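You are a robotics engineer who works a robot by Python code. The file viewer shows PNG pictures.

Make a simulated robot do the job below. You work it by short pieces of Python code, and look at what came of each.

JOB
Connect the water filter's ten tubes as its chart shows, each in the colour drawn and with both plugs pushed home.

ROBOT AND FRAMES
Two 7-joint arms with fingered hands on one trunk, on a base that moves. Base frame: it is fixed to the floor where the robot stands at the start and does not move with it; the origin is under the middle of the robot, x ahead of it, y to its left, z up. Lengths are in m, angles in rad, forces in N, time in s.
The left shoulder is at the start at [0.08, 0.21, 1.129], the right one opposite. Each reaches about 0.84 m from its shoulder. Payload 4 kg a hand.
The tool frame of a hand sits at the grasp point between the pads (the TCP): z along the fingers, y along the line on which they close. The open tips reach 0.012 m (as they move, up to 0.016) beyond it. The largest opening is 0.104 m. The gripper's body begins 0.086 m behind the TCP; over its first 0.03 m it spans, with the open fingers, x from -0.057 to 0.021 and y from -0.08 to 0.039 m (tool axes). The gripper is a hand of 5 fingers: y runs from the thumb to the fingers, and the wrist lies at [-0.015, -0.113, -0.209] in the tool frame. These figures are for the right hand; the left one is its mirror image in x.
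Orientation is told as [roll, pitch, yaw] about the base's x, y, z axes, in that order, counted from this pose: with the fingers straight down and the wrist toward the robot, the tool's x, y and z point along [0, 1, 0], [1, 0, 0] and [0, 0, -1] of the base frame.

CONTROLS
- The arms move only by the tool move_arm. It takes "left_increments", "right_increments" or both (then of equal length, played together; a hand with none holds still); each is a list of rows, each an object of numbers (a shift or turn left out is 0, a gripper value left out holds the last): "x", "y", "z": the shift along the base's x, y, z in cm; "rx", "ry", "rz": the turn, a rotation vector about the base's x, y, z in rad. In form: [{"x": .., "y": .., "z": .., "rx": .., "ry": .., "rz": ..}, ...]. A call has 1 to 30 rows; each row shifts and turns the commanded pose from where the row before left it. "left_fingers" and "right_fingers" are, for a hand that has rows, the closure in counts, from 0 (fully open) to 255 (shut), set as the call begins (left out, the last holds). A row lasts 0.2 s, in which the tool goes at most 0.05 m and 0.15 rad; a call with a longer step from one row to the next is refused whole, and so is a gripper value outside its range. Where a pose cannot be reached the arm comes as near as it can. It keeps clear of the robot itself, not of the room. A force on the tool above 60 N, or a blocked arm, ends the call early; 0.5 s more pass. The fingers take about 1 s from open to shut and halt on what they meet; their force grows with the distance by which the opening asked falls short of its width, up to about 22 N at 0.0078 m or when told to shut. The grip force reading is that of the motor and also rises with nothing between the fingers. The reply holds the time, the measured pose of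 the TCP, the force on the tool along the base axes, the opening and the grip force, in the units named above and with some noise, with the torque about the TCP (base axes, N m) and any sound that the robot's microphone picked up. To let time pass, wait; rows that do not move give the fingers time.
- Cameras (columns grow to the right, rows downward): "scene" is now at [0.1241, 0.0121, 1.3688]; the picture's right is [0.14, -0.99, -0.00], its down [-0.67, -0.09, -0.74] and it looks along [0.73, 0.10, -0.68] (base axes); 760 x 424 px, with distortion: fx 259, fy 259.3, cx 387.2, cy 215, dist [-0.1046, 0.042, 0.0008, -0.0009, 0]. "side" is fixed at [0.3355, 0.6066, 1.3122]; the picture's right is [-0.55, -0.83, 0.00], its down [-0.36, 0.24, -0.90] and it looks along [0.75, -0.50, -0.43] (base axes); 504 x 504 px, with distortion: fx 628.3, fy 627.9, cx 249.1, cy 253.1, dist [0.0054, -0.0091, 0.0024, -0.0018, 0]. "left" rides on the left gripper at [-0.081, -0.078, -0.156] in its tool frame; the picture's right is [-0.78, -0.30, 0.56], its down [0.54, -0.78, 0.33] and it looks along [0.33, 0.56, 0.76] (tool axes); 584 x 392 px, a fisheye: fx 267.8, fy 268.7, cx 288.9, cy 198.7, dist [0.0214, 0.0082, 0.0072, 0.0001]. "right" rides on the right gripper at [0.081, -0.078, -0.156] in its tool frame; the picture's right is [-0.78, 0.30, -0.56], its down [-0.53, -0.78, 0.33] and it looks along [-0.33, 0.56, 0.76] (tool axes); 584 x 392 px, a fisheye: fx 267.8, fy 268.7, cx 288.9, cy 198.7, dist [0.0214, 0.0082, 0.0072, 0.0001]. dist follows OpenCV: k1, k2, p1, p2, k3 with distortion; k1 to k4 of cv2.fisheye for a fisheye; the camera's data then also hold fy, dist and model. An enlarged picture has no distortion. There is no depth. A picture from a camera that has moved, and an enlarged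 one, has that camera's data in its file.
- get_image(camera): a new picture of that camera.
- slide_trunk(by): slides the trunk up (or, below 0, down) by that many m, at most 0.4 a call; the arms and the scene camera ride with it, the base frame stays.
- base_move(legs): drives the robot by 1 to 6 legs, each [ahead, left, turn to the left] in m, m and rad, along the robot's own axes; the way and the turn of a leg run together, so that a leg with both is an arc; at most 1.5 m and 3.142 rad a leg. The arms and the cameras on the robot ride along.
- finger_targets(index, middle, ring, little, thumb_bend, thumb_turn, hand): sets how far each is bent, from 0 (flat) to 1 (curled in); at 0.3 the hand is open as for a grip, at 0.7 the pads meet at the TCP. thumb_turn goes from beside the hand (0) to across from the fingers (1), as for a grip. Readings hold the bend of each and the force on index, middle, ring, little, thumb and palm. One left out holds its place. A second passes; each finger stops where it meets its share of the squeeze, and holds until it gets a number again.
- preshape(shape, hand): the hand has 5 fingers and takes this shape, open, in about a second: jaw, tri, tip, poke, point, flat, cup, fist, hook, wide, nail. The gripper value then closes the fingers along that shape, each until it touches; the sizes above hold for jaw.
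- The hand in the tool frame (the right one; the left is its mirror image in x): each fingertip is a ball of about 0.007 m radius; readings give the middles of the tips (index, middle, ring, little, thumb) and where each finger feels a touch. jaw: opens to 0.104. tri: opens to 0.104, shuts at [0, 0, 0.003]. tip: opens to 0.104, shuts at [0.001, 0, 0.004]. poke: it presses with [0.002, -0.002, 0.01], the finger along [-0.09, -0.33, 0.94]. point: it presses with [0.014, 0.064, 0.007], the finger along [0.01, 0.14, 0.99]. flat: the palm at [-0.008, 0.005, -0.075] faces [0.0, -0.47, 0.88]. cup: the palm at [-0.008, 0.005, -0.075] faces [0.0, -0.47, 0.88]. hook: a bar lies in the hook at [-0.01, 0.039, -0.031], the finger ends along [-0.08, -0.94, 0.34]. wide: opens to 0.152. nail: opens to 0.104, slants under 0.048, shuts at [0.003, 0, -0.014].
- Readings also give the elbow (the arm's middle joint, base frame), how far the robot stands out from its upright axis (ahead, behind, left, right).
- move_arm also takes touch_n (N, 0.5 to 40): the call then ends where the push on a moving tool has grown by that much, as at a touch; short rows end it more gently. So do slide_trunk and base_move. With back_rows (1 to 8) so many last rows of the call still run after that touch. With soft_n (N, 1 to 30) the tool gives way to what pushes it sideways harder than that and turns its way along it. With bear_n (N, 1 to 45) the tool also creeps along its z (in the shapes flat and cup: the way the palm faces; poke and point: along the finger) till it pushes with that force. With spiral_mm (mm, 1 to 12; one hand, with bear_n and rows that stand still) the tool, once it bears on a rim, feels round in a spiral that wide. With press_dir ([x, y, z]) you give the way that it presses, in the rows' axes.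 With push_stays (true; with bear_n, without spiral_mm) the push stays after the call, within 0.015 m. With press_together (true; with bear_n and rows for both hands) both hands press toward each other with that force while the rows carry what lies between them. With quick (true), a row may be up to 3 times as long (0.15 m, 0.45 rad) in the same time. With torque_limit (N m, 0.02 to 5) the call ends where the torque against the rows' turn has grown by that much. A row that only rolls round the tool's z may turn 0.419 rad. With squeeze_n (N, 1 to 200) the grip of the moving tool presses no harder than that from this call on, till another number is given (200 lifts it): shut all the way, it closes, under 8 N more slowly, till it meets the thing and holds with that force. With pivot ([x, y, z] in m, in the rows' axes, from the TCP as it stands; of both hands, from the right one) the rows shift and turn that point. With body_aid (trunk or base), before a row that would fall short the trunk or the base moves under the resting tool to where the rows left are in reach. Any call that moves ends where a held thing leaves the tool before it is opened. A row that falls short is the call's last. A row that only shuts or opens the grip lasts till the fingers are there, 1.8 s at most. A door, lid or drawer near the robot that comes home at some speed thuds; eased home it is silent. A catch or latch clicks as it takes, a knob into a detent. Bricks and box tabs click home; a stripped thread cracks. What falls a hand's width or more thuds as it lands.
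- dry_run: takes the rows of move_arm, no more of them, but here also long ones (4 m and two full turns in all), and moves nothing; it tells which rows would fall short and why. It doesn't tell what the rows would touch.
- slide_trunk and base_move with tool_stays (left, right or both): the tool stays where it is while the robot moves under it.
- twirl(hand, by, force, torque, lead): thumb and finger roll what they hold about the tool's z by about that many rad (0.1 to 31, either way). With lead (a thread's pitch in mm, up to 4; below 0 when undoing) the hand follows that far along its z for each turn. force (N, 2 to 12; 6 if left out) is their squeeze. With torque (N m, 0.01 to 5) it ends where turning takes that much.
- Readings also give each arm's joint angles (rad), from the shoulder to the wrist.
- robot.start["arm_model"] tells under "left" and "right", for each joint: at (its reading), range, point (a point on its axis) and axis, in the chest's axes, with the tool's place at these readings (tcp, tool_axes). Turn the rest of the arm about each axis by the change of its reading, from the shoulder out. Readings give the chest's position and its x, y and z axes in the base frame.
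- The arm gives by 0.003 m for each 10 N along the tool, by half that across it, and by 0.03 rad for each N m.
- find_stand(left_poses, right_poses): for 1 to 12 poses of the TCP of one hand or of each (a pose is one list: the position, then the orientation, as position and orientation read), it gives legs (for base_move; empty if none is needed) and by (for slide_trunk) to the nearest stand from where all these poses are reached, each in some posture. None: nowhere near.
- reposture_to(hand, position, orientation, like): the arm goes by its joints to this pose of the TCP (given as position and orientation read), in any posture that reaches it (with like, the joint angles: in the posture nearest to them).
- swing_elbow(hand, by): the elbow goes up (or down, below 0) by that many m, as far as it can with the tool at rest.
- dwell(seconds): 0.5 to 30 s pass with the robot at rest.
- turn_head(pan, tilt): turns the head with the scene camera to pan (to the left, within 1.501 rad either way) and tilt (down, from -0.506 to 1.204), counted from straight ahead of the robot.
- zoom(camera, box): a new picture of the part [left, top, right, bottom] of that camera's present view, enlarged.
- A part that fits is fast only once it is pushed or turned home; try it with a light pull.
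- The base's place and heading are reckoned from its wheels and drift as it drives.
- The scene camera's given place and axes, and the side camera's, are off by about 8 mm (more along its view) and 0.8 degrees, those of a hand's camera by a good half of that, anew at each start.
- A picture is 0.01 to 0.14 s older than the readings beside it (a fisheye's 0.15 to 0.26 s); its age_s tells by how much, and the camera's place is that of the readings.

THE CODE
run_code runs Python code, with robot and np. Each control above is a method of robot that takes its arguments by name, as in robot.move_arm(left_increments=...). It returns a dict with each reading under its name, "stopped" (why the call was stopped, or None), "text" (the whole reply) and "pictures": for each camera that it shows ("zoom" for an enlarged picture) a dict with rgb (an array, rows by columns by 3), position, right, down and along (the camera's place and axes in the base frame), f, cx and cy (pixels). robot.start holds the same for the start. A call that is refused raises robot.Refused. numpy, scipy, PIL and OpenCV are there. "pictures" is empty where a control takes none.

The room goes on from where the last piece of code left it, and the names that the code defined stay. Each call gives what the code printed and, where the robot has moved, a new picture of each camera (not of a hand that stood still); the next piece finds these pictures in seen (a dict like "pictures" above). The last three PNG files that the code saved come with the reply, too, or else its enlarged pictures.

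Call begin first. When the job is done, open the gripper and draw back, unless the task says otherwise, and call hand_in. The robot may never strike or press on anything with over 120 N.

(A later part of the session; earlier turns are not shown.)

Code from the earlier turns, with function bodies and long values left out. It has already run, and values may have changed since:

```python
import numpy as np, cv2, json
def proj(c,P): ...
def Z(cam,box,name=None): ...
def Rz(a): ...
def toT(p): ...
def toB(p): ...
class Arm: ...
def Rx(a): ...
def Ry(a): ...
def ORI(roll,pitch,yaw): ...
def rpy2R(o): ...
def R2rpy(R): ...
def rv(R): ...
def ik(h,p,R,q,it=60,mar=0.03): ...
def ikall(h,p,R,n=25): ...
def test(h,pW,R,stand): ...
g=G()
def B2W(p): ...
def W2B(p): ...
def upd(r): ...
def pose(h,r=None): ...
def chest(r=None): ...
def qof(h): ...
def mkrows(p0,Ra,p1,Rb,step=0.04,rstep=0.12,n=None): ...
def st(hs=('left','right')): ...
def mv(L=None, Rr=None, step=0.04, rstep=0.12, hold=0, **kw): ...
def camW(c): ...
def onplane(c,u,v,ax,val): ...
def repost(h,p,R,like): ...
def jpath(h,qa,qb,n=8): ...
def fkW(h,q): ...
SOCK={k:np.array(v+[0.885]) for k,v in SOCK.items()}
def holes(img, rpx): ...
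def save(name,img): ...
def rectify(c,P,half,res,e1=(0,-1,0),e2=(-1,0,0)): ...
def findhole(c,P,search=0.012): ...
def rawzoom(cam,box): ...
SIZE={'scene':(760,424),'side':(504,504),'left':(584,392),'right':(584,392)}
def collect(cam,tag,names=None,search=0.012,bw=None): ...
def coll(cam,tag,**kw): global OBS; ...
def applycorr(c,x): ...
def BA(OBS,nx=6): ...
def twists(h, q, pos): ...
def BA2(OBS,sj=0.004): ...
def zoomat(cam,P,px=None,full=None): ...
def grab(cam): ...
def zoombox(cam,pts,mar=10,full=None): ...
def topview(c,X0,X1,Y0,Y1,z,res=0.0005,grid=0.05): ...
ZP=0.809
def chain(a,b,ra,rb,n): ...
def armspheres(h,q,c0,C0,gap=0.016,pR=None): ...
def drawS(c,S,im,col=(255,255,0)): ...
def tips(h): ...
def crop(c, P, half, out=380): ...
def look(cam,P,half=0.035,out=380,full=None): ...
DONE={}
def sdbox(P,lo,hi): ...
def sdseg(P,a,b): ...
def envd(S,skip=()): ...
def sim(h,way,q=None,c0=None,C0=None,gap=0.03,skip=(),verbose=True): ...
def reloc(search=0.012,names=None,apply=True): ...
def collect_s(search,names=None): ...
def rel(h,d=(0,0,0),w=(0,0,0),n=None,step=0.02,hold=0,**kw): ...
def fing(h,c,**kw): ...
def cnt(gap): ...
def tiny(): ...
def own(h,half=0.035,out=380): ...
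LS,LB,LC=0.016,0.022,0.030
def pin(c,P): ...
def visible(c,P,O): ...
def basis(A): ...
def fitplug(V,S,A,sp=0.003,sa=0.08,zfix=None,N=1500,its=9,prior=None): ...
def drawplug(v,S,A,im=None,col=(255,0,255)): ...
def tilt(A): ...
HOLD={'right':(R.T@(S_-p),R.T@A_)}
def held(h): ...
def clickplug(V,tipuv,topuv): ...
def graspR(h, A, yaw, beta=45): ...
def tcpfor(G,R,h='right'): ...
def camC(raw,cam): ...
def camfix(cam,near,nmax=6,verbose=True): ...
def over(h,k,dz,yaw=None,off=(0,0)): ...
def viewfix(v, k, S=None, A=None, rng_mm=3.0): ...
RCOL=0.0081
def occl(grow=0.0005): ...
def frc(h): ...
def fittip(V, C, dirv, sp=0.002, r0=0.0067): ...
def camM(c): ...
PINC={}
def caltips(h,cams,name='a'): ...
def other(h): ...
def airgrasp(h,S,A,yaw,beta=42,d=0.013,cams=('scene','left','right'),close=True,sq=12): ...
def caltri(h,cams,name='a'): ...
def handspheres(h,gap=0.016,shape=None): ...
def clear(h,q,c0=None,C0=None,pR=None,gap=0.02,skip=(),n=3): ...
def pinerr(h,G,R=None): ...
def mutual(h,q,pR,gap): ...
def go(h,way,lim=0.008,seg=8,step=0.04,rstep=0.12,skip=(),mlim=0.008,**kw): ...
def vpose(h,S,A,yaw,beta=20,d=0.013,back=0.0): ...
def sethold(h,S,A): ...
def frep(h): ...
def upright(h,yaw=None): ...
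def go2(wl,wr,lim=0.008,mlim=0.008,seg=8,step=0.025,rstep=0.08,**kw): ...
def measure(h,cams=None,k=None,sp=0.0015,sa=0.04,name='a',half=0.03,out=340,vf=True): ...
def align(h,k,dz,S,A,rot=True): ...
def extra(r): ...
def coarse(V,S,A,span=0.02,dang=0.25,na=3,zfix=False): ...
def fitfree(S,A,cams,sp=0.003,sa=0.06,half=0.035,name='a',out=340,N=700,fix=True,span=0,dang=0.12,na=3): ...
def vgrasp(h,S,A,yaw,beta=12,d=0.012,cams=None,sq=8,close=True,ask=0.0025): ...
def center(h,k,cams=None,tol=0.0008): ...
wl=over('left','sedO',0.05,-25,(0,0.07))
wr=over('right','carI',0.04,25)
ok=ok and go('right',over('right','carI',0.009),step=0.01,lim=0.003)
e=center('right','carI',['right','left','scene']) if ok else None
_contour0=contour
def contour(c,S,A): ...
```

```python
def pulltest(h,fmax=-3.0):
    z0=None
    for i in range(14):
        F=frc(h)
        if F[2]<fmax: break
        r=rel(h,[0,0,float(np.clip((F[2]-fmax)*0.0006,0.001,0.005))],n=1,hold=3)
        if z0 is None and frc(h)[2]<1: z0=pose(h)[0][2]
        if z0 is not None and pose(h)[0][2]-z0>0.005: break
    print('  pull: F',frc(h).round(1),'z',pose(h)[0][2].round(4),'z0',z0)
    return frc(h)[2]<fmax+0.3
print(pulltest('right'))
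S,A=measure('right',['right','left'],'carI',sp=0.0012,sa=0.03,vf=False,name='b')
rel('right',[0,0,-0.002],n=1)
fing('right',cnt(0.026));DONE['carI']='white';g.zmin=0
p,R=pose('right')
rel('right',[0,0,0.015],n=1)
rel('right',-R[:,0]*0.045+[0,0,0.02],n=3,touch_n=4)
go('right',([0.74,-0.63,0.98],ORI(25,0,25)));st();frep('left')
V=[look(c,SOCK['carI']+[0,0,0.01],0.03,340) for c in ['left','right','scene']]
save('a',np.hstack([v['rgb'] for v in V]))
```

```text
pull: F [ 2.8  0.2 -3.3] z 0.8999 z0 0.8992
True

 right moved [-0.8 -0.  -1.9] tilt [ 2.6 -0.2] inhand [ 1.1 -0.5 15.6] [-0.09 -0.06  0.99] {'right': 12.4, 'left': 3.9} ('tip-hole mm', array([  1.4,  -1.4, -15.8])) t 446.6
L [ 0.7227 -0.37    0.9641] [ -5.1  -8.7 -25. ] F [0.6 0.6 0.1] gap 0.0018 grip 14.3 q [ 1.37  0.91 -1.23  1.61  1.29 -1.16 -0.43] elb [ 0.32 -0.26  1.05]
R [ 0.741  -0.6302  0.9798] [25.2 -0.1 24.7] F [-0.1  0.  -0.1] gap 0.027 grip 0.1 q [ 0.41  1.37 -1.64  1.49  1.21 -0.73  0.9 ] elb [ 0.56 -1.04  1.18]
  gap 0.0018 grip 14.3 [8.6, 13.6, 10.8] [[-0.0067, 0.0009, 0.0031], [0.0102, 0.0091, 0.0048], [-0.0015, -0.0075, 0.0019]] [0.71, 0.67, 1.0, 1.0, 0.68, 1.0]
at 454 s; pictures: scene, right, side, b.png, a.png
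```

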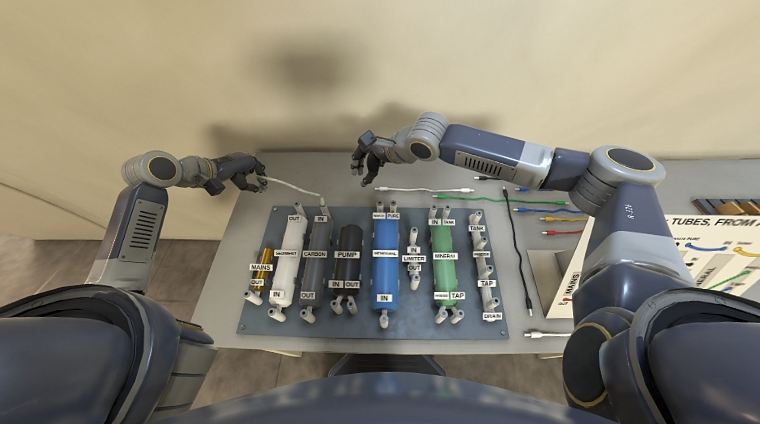

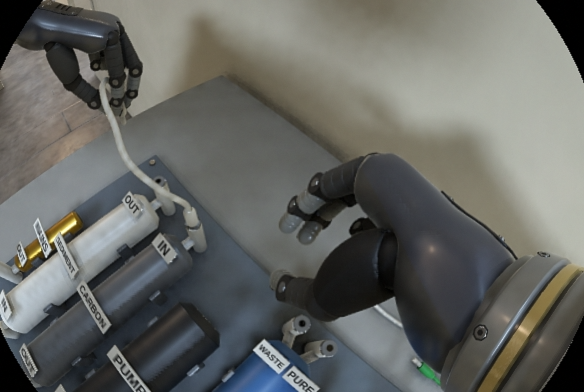

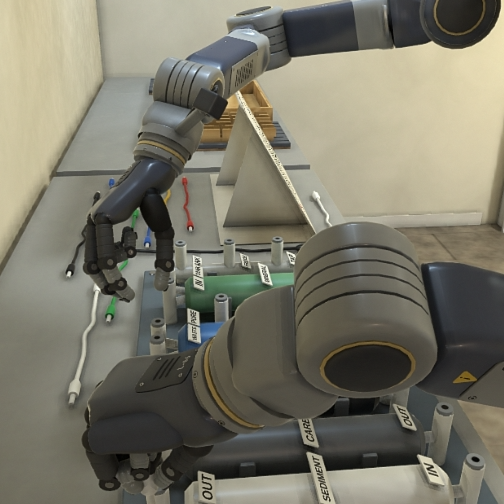

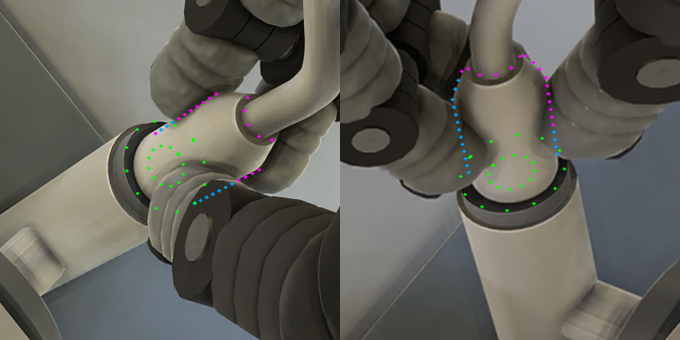

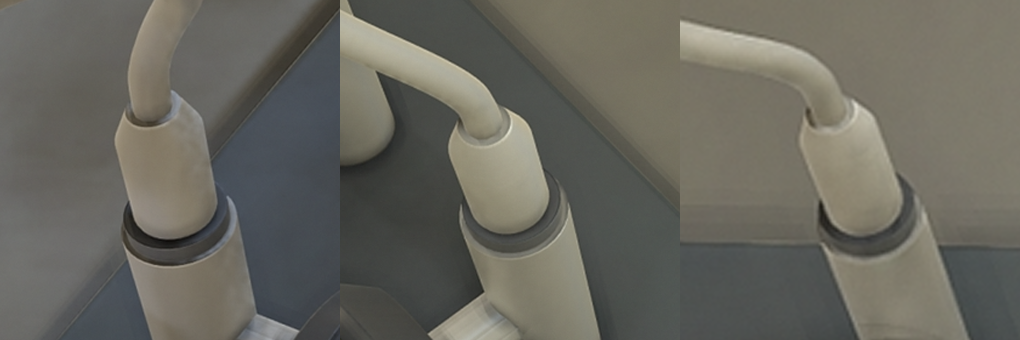

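```python
S,A=measure('left',sp=0.003,sa=0.12,name='b')
go('left',over('left','sedO',0.03,-15),step=0.02)
go('left',over('left','sedO',0.009),step=0.01,lim=0.003)
e=center('left','sedO',['left','right','scene']);frep('left')
```

```text
left moved [-0.4  1.3 -1.2] tilt [ 5.  -6.5] inhand [ 4.  -2.2 13.7] [ 0.02 -0.02  1.  ] {'scene': 4.6, 'left': 6.9, 'right': 13.6} [ 0.7252 -0.3693  0.9341] t 453.2
 vf left [0.3 0.3]; vf right [-0.3 -0.5]; vf scene [0.1 0.3];
 left moved [-0.6 -1.7  0.1] tilt [0.4 3.1] inhand [ 2.2 -2.3 13.6] [ 0.08 -0.03  1.  ] {'left': 7.7, 'right': 10.0, 'scene': 9.6} ('tip-hole mm', array([ 0.2, -0.5, 10. ])) t 455.9
poor
  gap 0.0018 grip 14.3 [8.8, 13.6, 10.7] [[-0.0067, 0.0009, 0.0031], [0.0102, 0.0091, 0.0048], [-0.0015, -0.0075, 0.0019]] [0.71, 0.67, 1.0, 1.0, 0.68, 1.0]
at 464 s; pictures: scene, left, side, b.png, a.png
```

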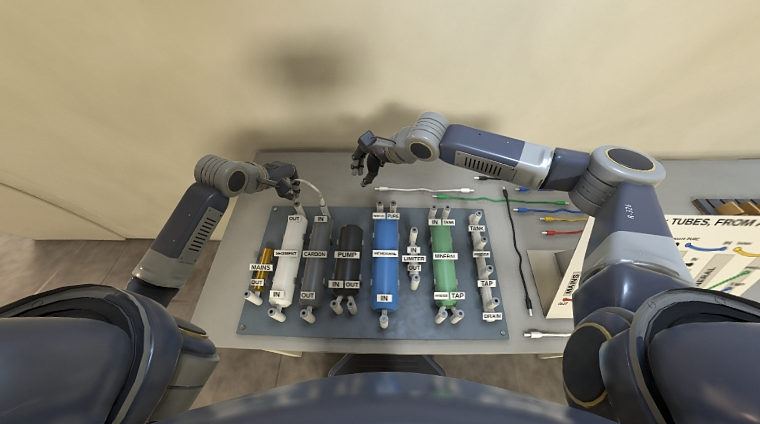

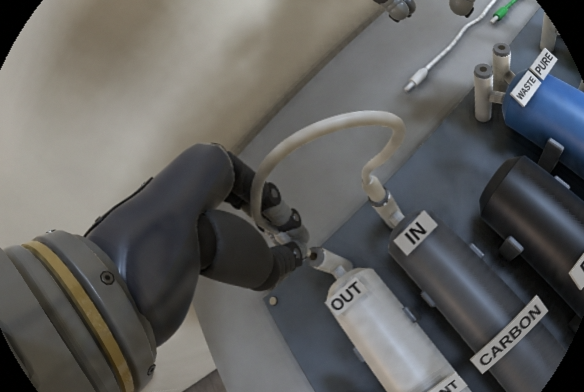

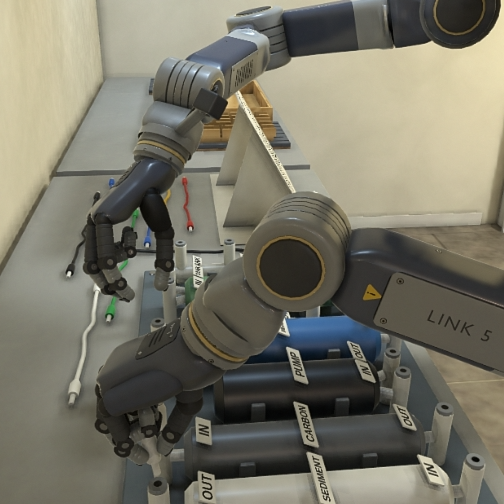

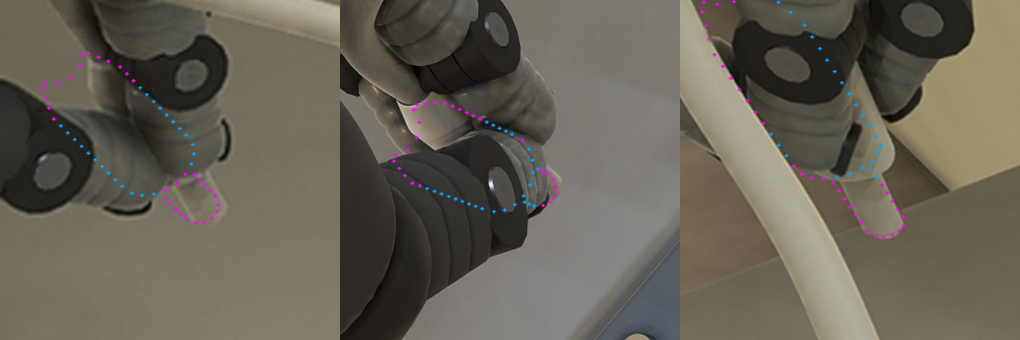

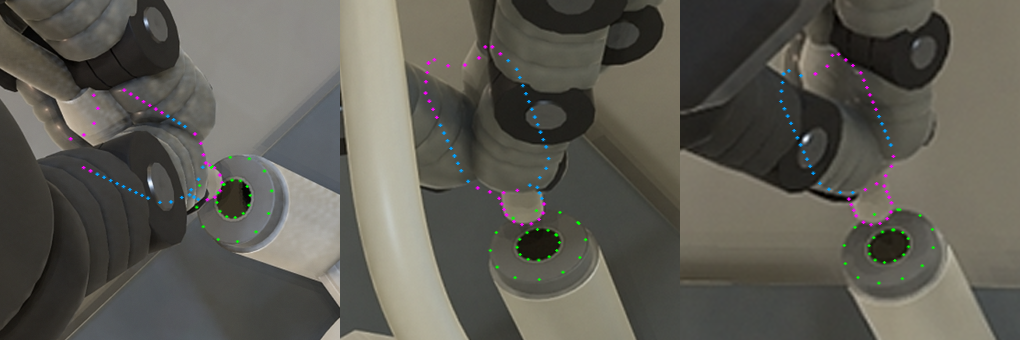

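```python
S,A=held('left');tip=S+A*LS;p,R=pose('left')
a=np.array([0.05,-0.22,0.97]);a/=np.linalg.norm(a);HOLD['left']=(R.T@(tip-p)-a*LS,a)
_vis=visible
def measure(h,cams=None,k=None,sp=0.0015,sa=0.04,name='a',half=0.03,out=340,vf=True,force=False):
    S,A=held(h);cams=cams or ['scene',h,other(h),'side'];V=[];used=[];O=occl()
    c0,C0=chest();OA=np.vstack([armspheres(x,qof(x),c0,C0)[1]*[1,1,1,0.8] for x in('left','right')]+[O])
    for cam in cams:
        full=grab(cam);u,v=proj(full,S)[0];W,H=SIZE[cam]
        if not(15<u<W-15 and 15<v<H-15) or (S-full['position'])@full['along']<0.05: continue
        vis=visible(full,contour(full,S[None],A[None])[0][0],OA if cam in('scene','side') else O)
        if vis.mean()<0.25 and not force: continue
        if cam!='side': full=camfix(cam,SOCK[k] if k else S,nmax=4,verbose=False)
        v=look(cam,S+A*0.004,half,out,full=full)
        if vf and k and np.linalg.norm(S-SOCK[k])<0.04:
            v,of=viewfix(v,k,S,A,rng_mm=2.5);print(' vf',cam,of,end=';')
        V.append(v);used.append(cam)
    S1,A1,sc=fitplug(V,S,A,sp,sa,N=700,its=8);p,R=pose(h);HOLD[h]=(R.T@(S1-p),R.T@A1);tip=S1+A1*LS;g.sc=sc
    print('\n',h,'moved',((S1-S)*1000).round(1),'tilt',tilt(A1),'inhand',(HOLD[h][0]*1000).round(1),HOLD[h][1].round(2),dict(zip(used,sc)),('tip-hole mm',((tip-SOCK[k])*1000).round(1)) if k else tip,'t',g.r['time_s'])
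    ims=[]
    for v in V:
        im=drawplug(v,S1,A1)
        if k:
            for rr in (0.0036,RCOL):
                for u,w in pin(v,SOCK[k]+rr*np.array([[np.cos(a),np.sin(a),0] for a in np.arange(0,6.28,0.52)]))[0]: cv2.circle(im,(int(u*16),int(w*16)),14,(0,255,0),-1,cv2.LINE_AA,4)
        ims.append(im)
    if name: save(name,np.hstack(ims))
    g.V=V;g.ims=ims
    return S1,A1
S,A=measure('left',['left','right','scene','side'],'sedO',sp=0.001,sa=0.06,force=True)
```

```text
vf left [0.3 0.3]; vf right [-0.3 -0.5]; vf scene [0.2 0.3]; vf side [0.1 0.2];
 left moved [-1.  -0.7  0.7] tilt [-9.4  6.2] inhand [ 1.7  0.1 13.3] [ 0.08 -0.21  0.98] {'left': 13.7, 'right': 11.6, 'scene': 7.7, 'side': 18.3} ('tip-hole mm', array([-0.4, -0.9, 10.7])) t 455.9
at 478 s; pictures: a.png
```

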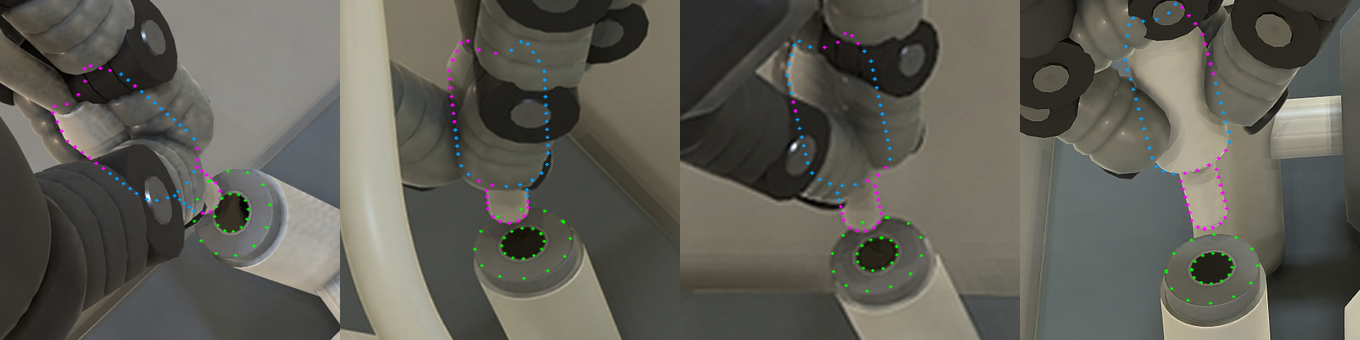

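```python
def center(h,k,cams=None,force=False,first=None):
    S,A=first or measure(h,cams,k,sp=0.002,sa=0.07,name='a',force=force)
    for it in range(3):
        if len(g.sc)<2 or sorted(g.sc)[-2]<9: print('poor');return None
        align(h,k,0.0035,S,A)
        S,A=measure(h,cams,k,sp=0.0012,sa=0.035,name='a',force=force);e=S+A*LS-SOCK[k]
        if np.linalg.norm(e[:2])<0.002 and np.abs(tilt(A)).max()<2.5 and sorted(g.sc)[-2]>=9: return e
    return None
def push(h,k,e,sq=12,fmax=22):
    rel(h,[-e[0],-e[1],0],n=1);z0=pose(h)[0][2]-e[2]
    r=rel(h,[0,0,-e[2]-0.003],n=4,hold=3,touch_n=3)
    if r['stopped'] or frc(h)[2]>2.2: print('rim?',frc(h),pose(h)[0][2]-z0);return False
    log=[]
    for i in range(16):
        r=rel(h,[0,0,-0.0025],n=1,hold=3,squeeze_n=sq);F=frc(h);dep=(z0-pose(h)[0][2])*1000;ff=r[h+'_finger forces']
        log.append('%.1f:%.1f'%(dep,F[2]))
        if any('snap' in x for x in extra(r)): print('  push',' '.join(log),'SNAP',F.round(1));frep(h);return True
        if extra(r): print(extra(r))
        if r['stopped'] or F[2]>fmax or (dep<4 and F[2]>5) or dep>21 or np.linalg.norm(F[:2])>6 or ff[4]<3: break
    print('  push',' '.join(log),'NO SNAP',F.round(1));frep(h);return False
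e=center('left','sedO',['left','right','scene','side'],force=True,first=(S,A))
if e is not None: ok=push('left','sedO',e)
V=[look(c,SOCK['sedO']+[0,0,0.008],0.03,340) for c in ['left','right','side']]
save('b',np.hstack([v['rgb'] for v in V]))
```

```text
vf left [0.4 0.3]; vf right [-0.3 -0.3]; vf scene [0.  0.2]; vf side [0.3 0.3];
 left moved [-1.   0.3  0.8] tilt [-0.4 -0.4] inhand [ 1.6 -0.8 12.3] [ 0.08 -0.21  0.98] {'left': 14.3, 'right': 14.3, 'scene': 14.2, 'side': 18.0} ('tip-hole mm', array([-0.4,  0.5,  2.9])) t 483.1
  push 3.2:1.9 4.9:3.8 8.4:3.1 9.7:5.3 11.0:7.9 10.4:10.4 14.7:11.4 SNAP [ 0.1  2.9 11.4]
  gap 0.002 grip 11.5 [10.7, 19.6, 13.2] [[-0.0067, 0.0009, 0.0031], [0.0091, 0.0107, 0.0055], [-0.0005, -0.007, 0.0018]] [0.72, 0.66, 1.0, 1.0, 0.68, 1.0]
at 503 s; pictures: scene, left, side, a.png, b.png
```

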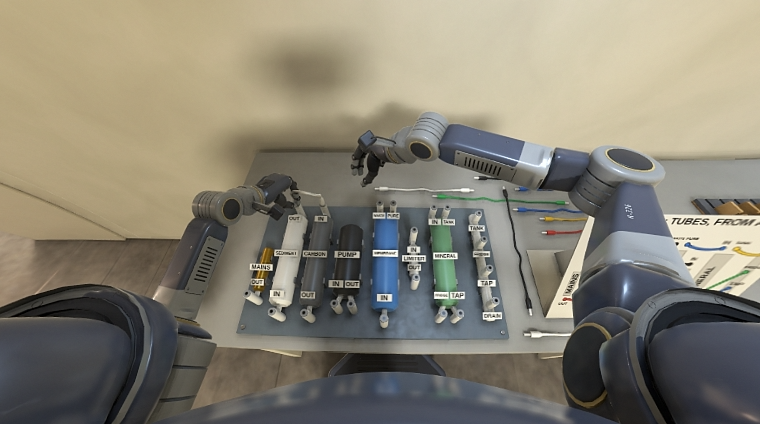

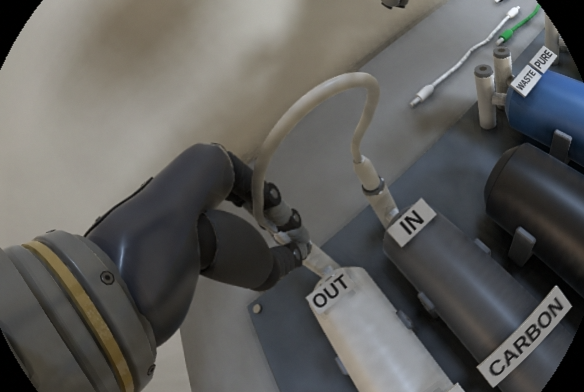

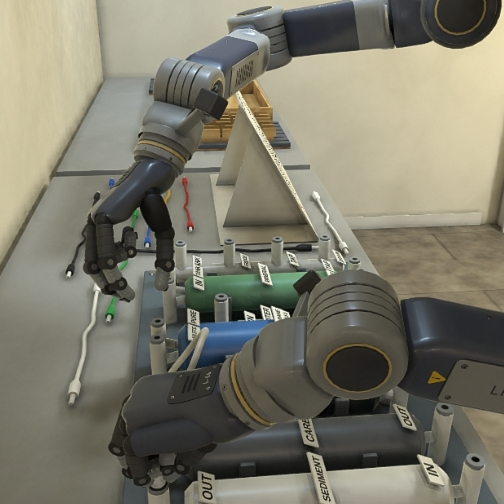

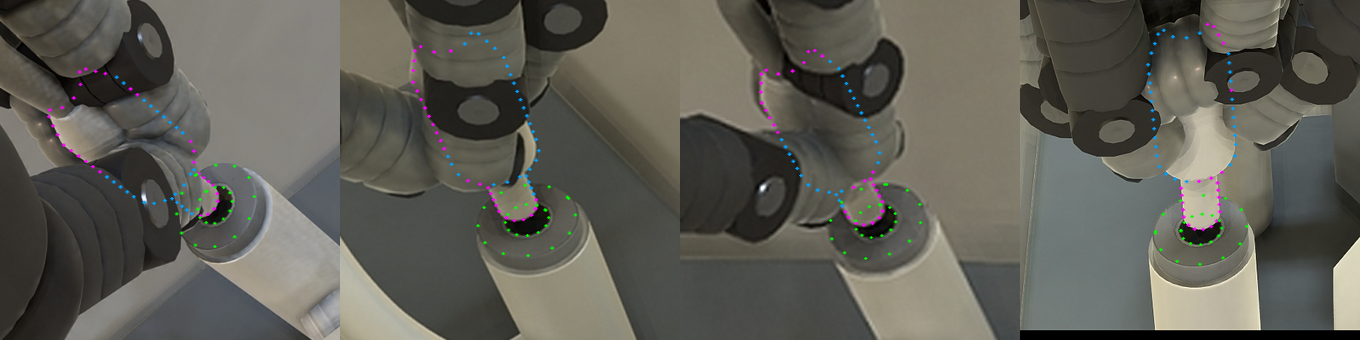

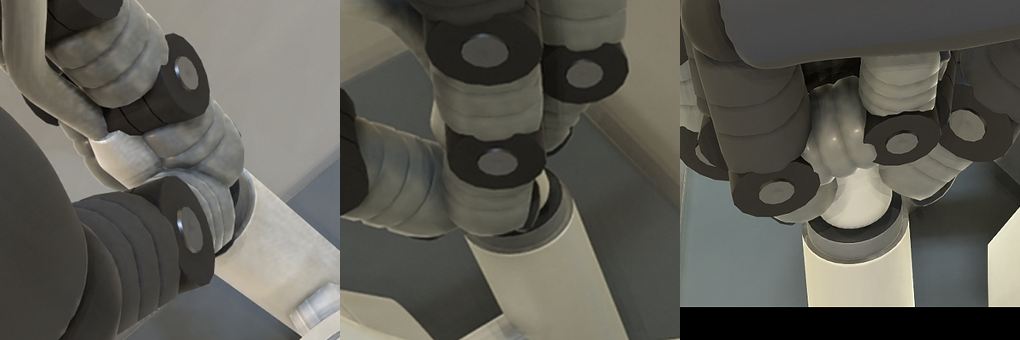

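```python
def release(h,k,col,gap=0.026,lat=0.04,up=0.02):
    ok=pulltest(h)
    if not ok: print('PULL TEST FAILED');return False
    rel(h,[0,0,-0.0025],n=1)
    r=fing(h,cnt(gap));DONE[k]=col;print('  open',r[h+'_finger forces'],frc(h).round(1))
    p,R=pose(h);sg=1 if h=='right' else -1;x=R[:,0]*[1,1,0]*sg
    r=rel(h,[0,0,0.012],n=2,touch_n=4)
    if r['stopped']: return False
    r=rel(h,-x*lat+[0,0,up],n=3,touch_n=4)
    return not r['stopped']
print(release('left','sedO','white'));st('left')
V=[look(c,SOCK['sedO']+[0,-0.02,0.04],0.07,380) for c in ['left','right','scene']]
save('a',np.hstack([v['rgb'] for v in V]))
```

```text
pull: F [-0.   1.1 -4.1] z 0.8976 z0 0.8976
  open [0.0, 0.0, 0.0, 0.0, 0.0, 0.0] [-0.3  0.4 -0.6]
True
L [ 0.7316 -0.4021  0.9314] [ -4.8 -11.7 -14.7] F [0.5 0.3 0. ] gap 0.028 grip 0.0 q [ 1.43  0.79 -1.4   1.72  1.   -0.96 -0.16] elb [ 0.31 -0.28  1.03]
at 510 s; pictures: scene, left, side, a.png
```

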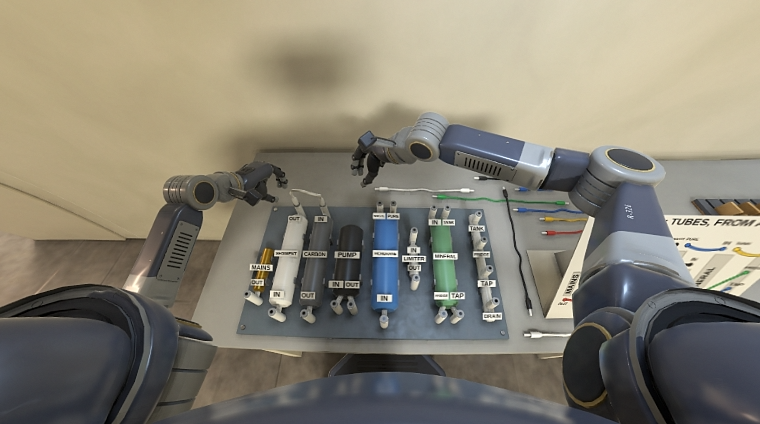

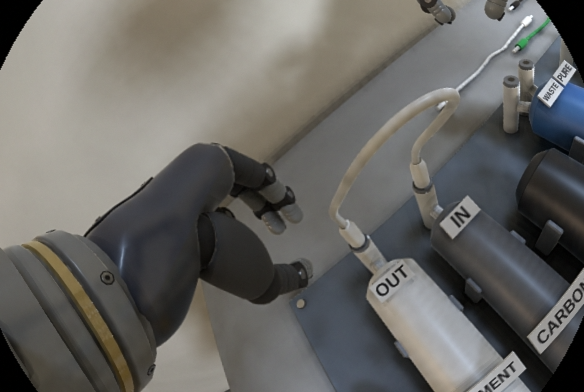

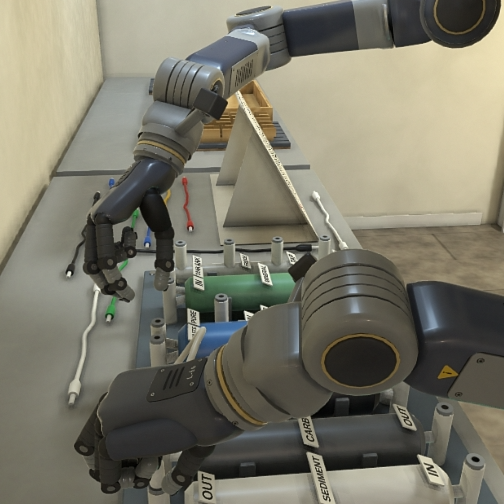

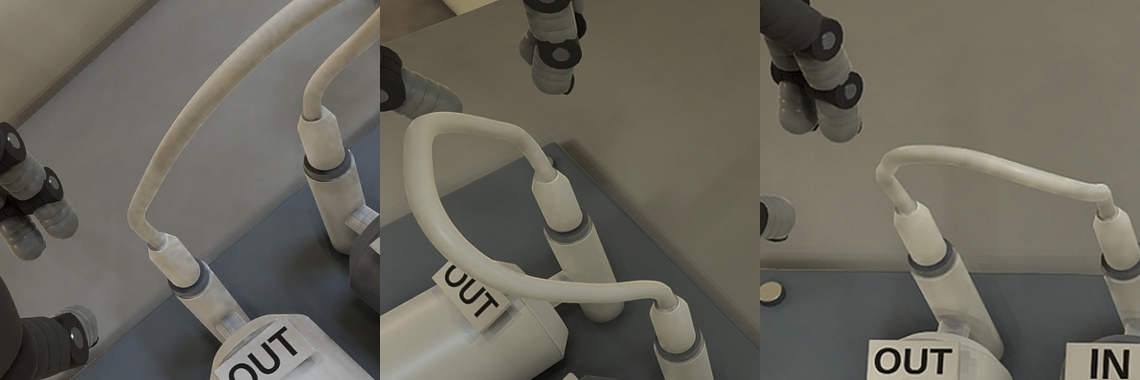

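```python
def trunk(z):
    d=z-chest()[0][2]
    if abs(d)>0.01: upd(robot.slide_trunk(by=float(d)))
def fittable(S,A,cams,span=0.012,name='b',dang=0.15):
    S=np.array([S[0],S[1],ZP]);A=np.array([A[0],A[1],0.]);A/=np.linalg.norm(A)
    fulls={c:(camfix(c,S,nmax=4,verbose=False) if c!='side' else grab(c)) for c in cams}
    V=[look(c,S-A*0.006,0.035+span*0.7,340,full=fulls[c]) for c in cams]
    S1,A1=coarse(V,S,A,span,dang,3,zfix=True)
    S1,A1,sc=fitplug(V,S1,A1,0.001,0.04,N=600,its=7);print('table plug',S1,'moved',((S1-S)*1000).round(1),A1.round(3),sc)
    g.ims=[drawplug(v,S1,A1) for v in V];g.V=V;g.fulls=fulls;g.sc=sc
    if name: save(name,np.hstack(g.ims))
    return S1,A1
go('left',[([0.72,-0.36,1.06],ORI(-10,-10,-15)),([0.62,-0.36,1.22],ORI(-20,-20,0))])
go('right',([0.76,-0.86,1.05],ORI(0,0,0)))
S,A=fittable([0.836,-0.965,0],[0,-1,0],['scene','side','right'])
yaw=np.degrees(np.arctan2(A[0],-A[1]));R=ORI(0,0,yaw);G=S-A*0.0108
sim('right',[(tcpfor(G+[0,0,0.025],R),R),(tcpfor(G,R),R)])
go('right',[(tcpfor(G+[0,0,0.1],R),R),(tcpfor(G+[0,0,0.02],R),R)]);st('right')
S,A=fittable(S,A,['side','right'],0.005,name='a');G=S-A*0.0108;e=pinerr('right',G)
```

```text
table plug [ 0.8352 -0.9652  0.8093] moved [-0.8 -0.2  0.3] [-0.012 -1.    -0.003] [43.5, 28.4, 12.8]
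r [ 0.839 -0.955  0.837] ok [ 0.74  1.3  -1.94  1.18  0.89 -0.63  0.9 ] elb [ 0.5  -1.12  1.17] [('arm-chart', 0.027), ('hand-table', 0.04), ('tips-plate', 0.047)]
r [ 0.839 -0.955  0.812] ok [ 0.72  1.24 -1.96  1.12  0.86 -0.58  0.91] elb [ 0.5  -1.11  1.16] [('hand-table', 0.015), ('arm-chart', 0.016), ('hand-plate', 0.033)]
R [ 0.8381 -0.9571  0.8326] [ 0.3 -0.2 -0.6] F [-0.5 -0.3  0.3] gap 0.027 grip 0.0 q [ 0.76  1.27 -1.93  1.18  0.87 -0.62  0.89] elb [ 0.49 -1.12  1.17]
right no holes
table plug [ 0.8351 -0.9654  0.8091] moved [-0.1 -0.3  0.1] [-0.01  -1.     0.017] [32.7, 13.4]
  G-pinch in tool mm [ 3.   1.6 19.4]
at 518 s; pictures: scene, right, left, side, b.png, a.png
```

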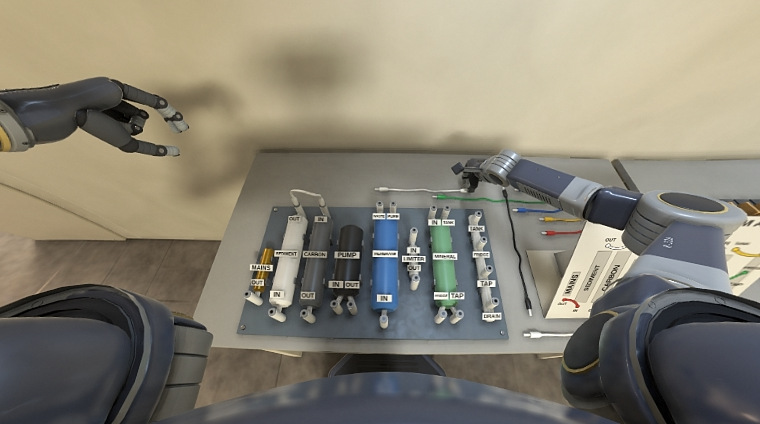

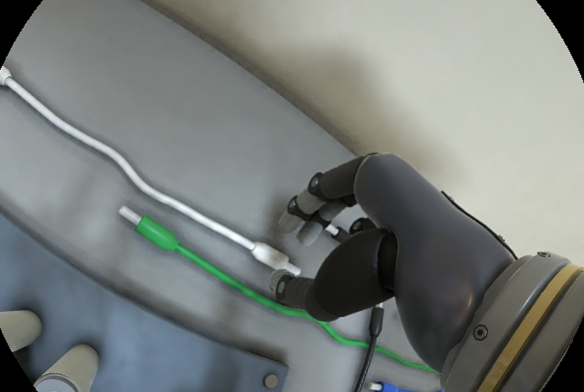

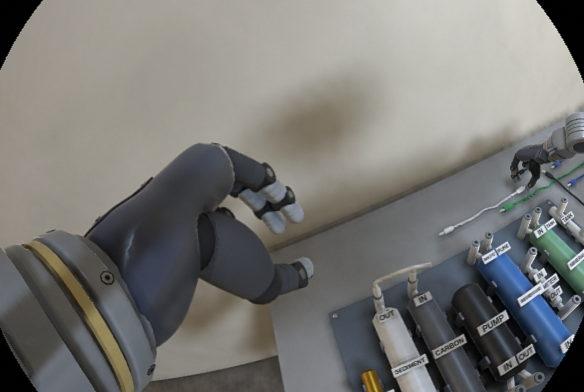

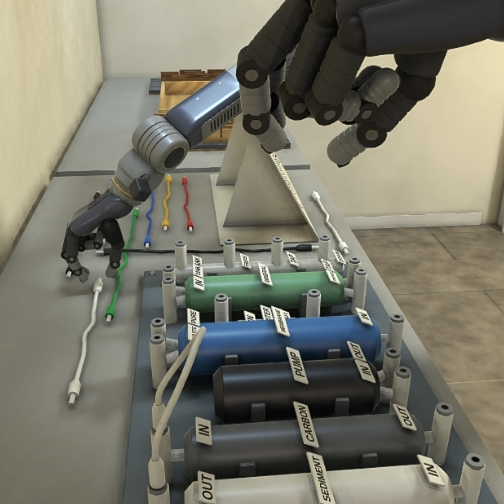

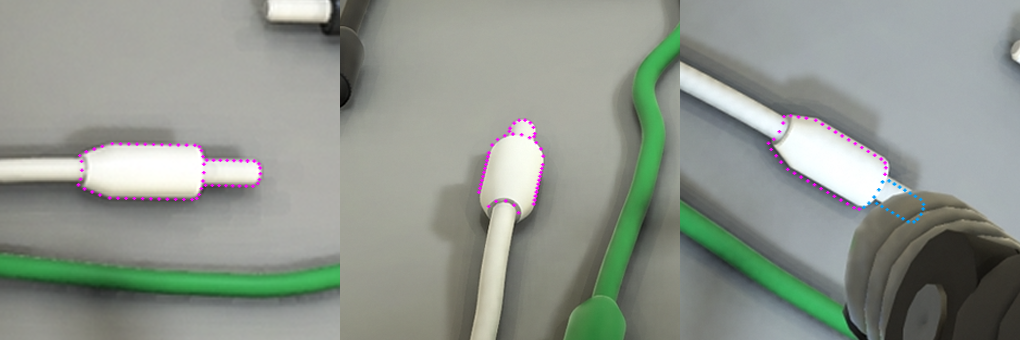

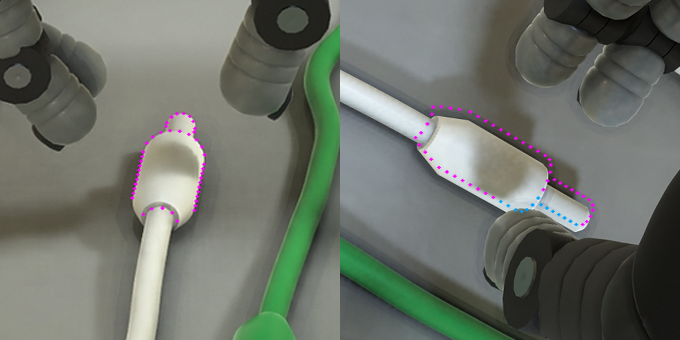

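```python
def ownfit(h,S,A,span=0.006):
    full=grab(h);v=look(h,S-A*0.006,0.035,340,full=full);S=np.array([S[0],S[1],S[2]])
    S1,A1=coarse([v],S,A,span,0.05,1,zfix=True)
    S1,A1,sc=fitplug([v],S1,A1,0.0008,0.03,zfix=S[2],N=500,its=7);g.fulls={h:full};g.ims=[drawplug(v,S1,A1)];g.sc=sc
    print('own fit moved',((S1-S)*1000).round(1),sc);return S1,A1
def pickdown(h,S,A,d=0.0108,sq=13):
    S,A=ownfit(h,S,A);e=pinerr(h,S-A*d);ims=list(g.ims)
    if g.sc[0]<12 or np.linalg.norm(e[:2])>0.008: print('poor');save('a',np.hstack(ims));return False
    rel(h,[e[0],e[1],e[2]+0.007],n=2)
    r=rel(h,[0,0,-0.012],n=8,touch_n=2.0);print('  touch',pose(h)[0],g.r[h+'_finger forces'])
    c=grab(h);pc=c['position']+camM(c)@PINC[h][0];print('  pinch z',pc[2].round(4))
    if not r['stopped'] or pc[2]>ZP+0.004: print('odd touch');save('a',np.hstack(ims+[own(h,0.035,340)['rgb']]));return False
    r=fing(h,255,squeeze_n=sq);frep(h)
    r=rel(h,[0,0,0.03],n=4,touch_n=4);frep(h)
    save('a',np.hstack(ims+[own(h,0.035,340)['rgb']]))
    return r[h+'_finger_gap']>0.005 and not r['stopped']
r=upd(robot.swing_elbow(hand='right',by=0.06));st('right');print(clear('right',qof('right')))
ok=pickdown('right',S,A)
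if ok:
    go('right',[([0.85,-0.87,1.0],None),([0.84,-0.78,1.13],None)],step=0.03)
    trunk(1.36);st('right');frep('right')
```

```text
R [ 0.8386 -0.957   0.8328] [ 0.3 -0.3 -0.6] F [ 0.5 -0.1 -0.4] gap 0.027 grip 0.1 q [ 0.66  1.48 -2.21  1.2   0.98 -0.47  1.14] elb [ 0.53 -1.11  1.22]
[(0.039, 'hand', 'table'), (0.048, 'hand', 'plate'), (0.049, 'arm', 'chart')]
own fit moved [-0.8  0.5  0. ] [34.0]
  G-pinch in tool mm [ 2.  -0.2 21. ]
STOP stopped in row 7 (right hand): the force on the tool changed by as much as was asked; the commanded pose now lies on the row's line, as far along as the tool got
  touch [ 0.84   -0.9534  0.8121] [0.0, 0.0, 0.0, 0.0, 0.0, 0.0]
  pinch z 0.8079
  gap 0.0083 grip 12.6 [5.3, 4.6, 10.0] [[0.0101, 0.0085, 0.0042], [-0.009, 0.0096, 0.0031], [-0.0004, -0.0139, 0.004]] [0.69, 0.69, 0.97, 0.98, 0.65, 1.0]
  gap 0.007 grip 13.1 [6.6, 6.1, 12.4] [[0.0101, 0.0085, 0.0042], [-0.009, 0.0084, 0.0039], [-0.0004, -0.0139, 0.004]] [0.69, 0.69, 1.0, 1.0, 0.65, 1.0]
R [ 0.8398 -0.7828  1.2412] [ 0.1 -0.3 -0.6] F [ 0.  -0.3 -0.5] gap 0.007 grip 13.4 q [ 0.41  1.92 -1.68  1.32  1.39 -1.17  1.02] elb [ 0.55 -1.04  1.46]
  gap 0.007 grip 13.4 [6.8, 6.0, 12.2] [[0.0101, 0.0085, 0.0042], [-0.009, 0.0084, 0.0039], [0.002, -0.0141, 0.0033]] [0.69, 0.69, 1.0, 1.0, 0.65, 1.0]
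at 531 s; pictures: scene, right, left, side, a.png
```

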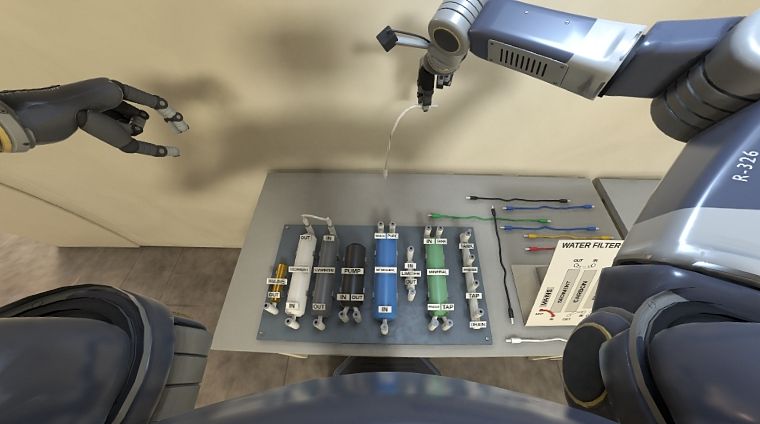

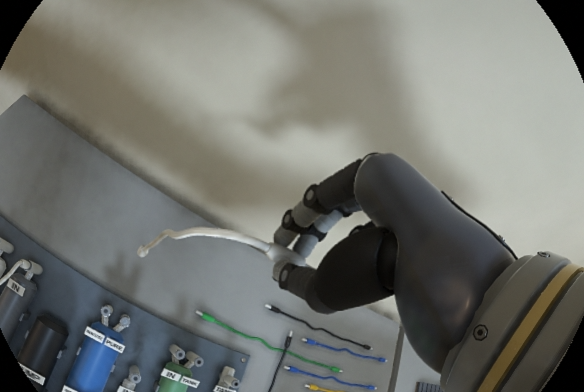

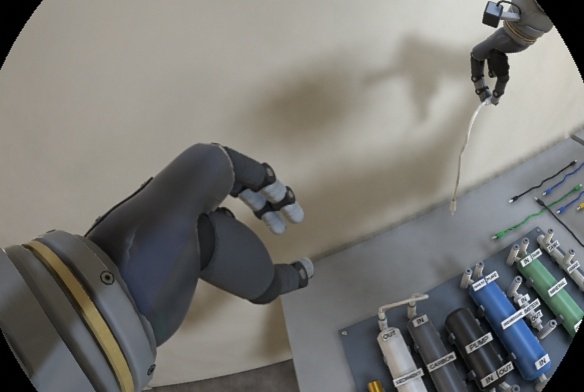

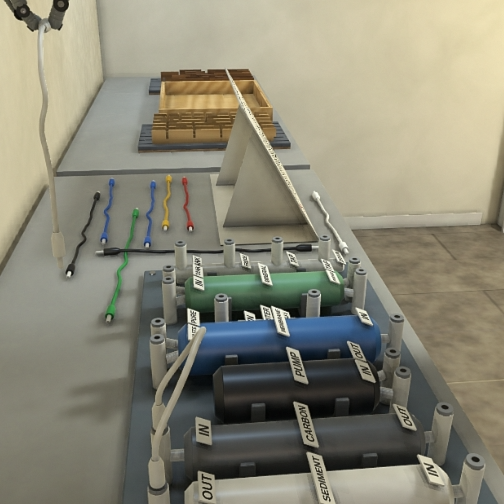

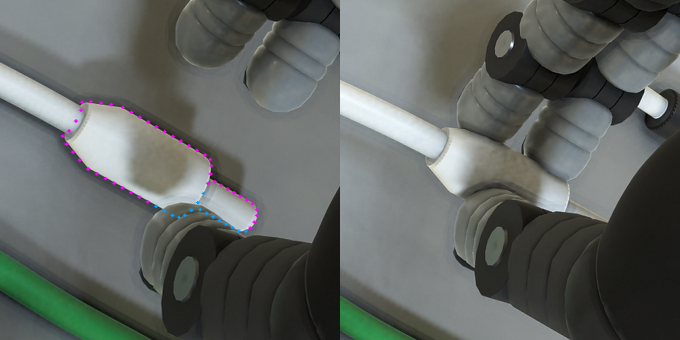

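```python
def findhang(P,cams=('scene','side'),span=0.035,name='b'):
    return fitfree(np.array(P,float),np.array([0,0,-1.]),list(cams),0.0012,0.07,name=name,fix=False,span=span,dang=0.3,na=5,out=420)
go('right',([0.68,-0.74,1.29],ORI(0,0,0)),step=0.025);r=upd(robot.dwell(seconds=3));frep('right')
p,R=pose('right')
S,A=findhang(p+[0,0.085,-0.245]);print(S-p)
if min(g.sc)>15:
    go('left',([0.64,-0.48,1.14],ORI(-15,0,-20)))
    ok=vgrasp('left',S,A,-20,cams=['scene','left','side']);frep('right')
```

```text
gap 0.0062 grip 12.8 [6.7, 5.7, 11.3] [[0.0071, 0.0084, 0.0047], [-0.0087, 0.0091, 0.0042], [0.0011, -0.0135, 0.0032]] [0.68, 0.69, 1.0, 1.0, 0.65, 1.0]
free [ 0.6717 -0.6538  1.0416] moved [-10.4   0.9  -4.2] axis [-0.015  0.01  -1.   ] [30.3, 30.8] t 536.7
[-0.0104  0.0859 -0.2492]
free [ 0.6748 -0.6545  1.0412] moved [ 3.1 -0.7 -0.4] axis [-0.003 -0.009 -1.   ] [19.9, 14.7, 26.1] t 540.0
free [ 0.6749 -0.6551  1.0402] moved [ 0.2 -0.6 -1. ] axis [ 0.012  0.014 -1.   ] [18.0, 20.4, 30.4] t 541.4
  G-pinch in tool mm [-1.4  0.2  1.2]
  gap 0.0081 grip 8.2 [2.8, 3.8, 5.8] [[-0.0097, 0.0099, 0.0043], [0.0084, 0.0081, 0.0035], [-0.001, -0.0114, 0.0029]] [0.68, 0.69, 0.98, 0.99, 0.66, 1.0]
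  gap 0.0081 grip 7.9 [2.9, 4.2, 6.4] [[-0.0088, 0.0093, 0.003], [0.0084, 0.0081, 0.0035], [-0.001, -0.0114, 0.0029]] [0.69, 0.7, 1.0, 1.0, 0.66, 1.0]

 left moved [-0.9  2.5  2.1] tilt [-5.4 -2.2] inhand [ 0.5 -2.1 13.5] [ 0.15 -0.07  0.99] {'scene': 27.0, 'left': 18.9, 'right': 14.4, 'side': 19.9} [ 0.6733 -0.6579  1.0245] t 544.8
  gap 0.0064 grip 12.6 [6.8, 4.6, 10.4] [[0.0093, 0.0079, 0.0041], [-0.009, 0.0085, 0.0041], [0.0003, -0.0133, 0.0033]] [0.68, 0.69, 1.0, 1.0, 0.66, 1.0]
at 545 s; pictures: scene, right, left, side, b.png, a.png
```

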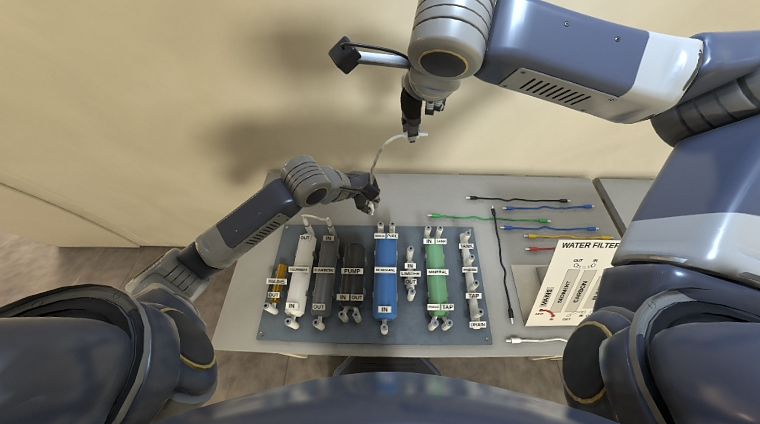

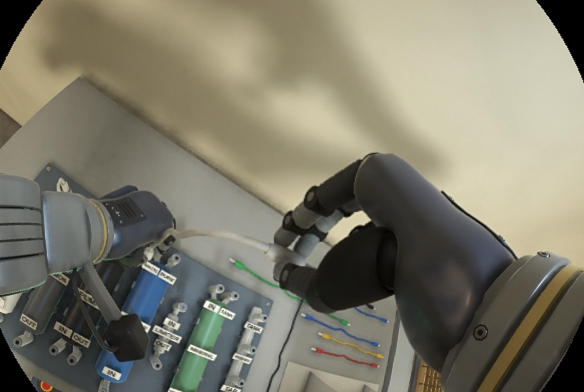

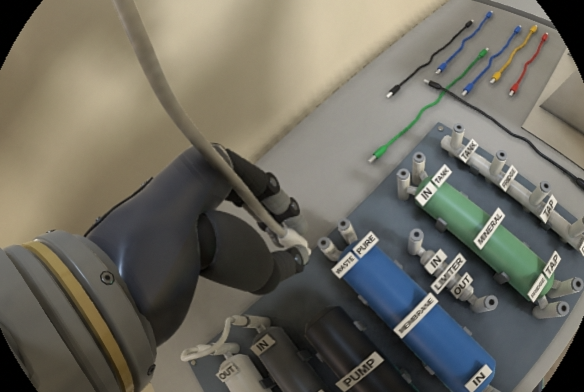

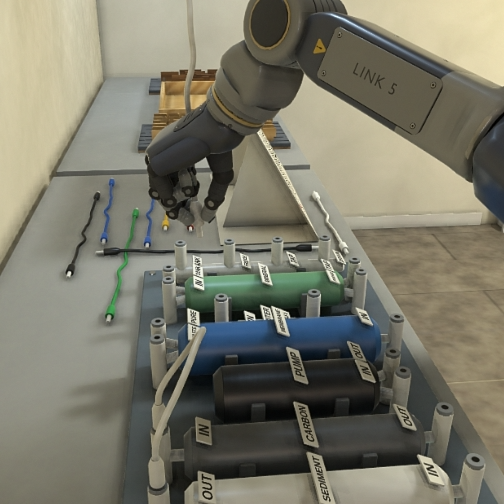

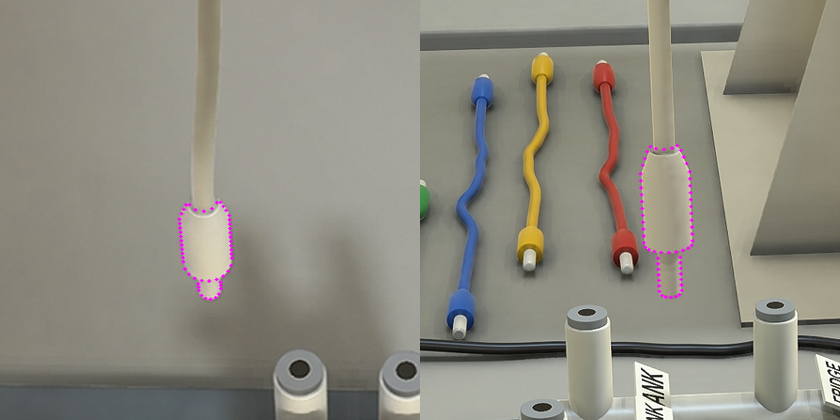

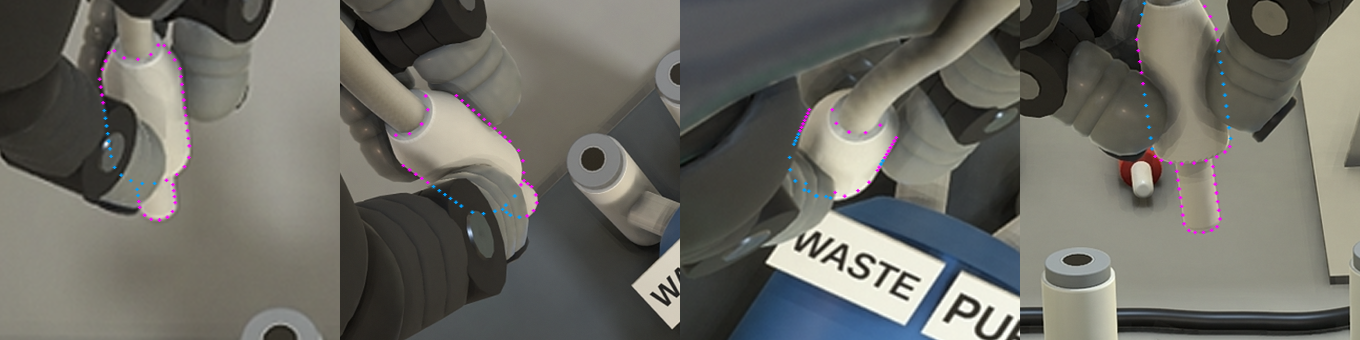

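```python
def swap(h,x=0.68,y=-0.66,z=1.20,drop=0.06,dist=0.15):
    # hand h lets go; the other holds by the pen grip
    sg=1 if h=='right' else -1;o=other(h)
    w={o:([x,y+sg*0.06,z],ORI(-sg*12,0,-sg*10)),h:([x,y+sg*0.06-sg*dist,z-drop],ORI(sg*45,0,0))}
    if not go2(w['left'],w['right'],step=0.02): return False
    fing(h,cnt(0.034));r=rel(h,[0,-sg*0.06,0.02],n=4)
    upd(robot.dwell(seconds=3));frep(o);return not r['stopped']
if swap('right'):
    p,R=pose('left')
    S,A=findhang(p+[0,-0.095,-0.16],cams=('scene','side','right'));print(S-p)
    if sorted(g.sc)[-2]>15: ok=vgrasp('right',S,A,15,cams=['scene','right','side']);frep('left')
```

```text
STOP stopped in row 5 (right hand): the held thing left the tool; the commanded pose is now the measured one
at 546 s; pictures: scene, right, left, side
```

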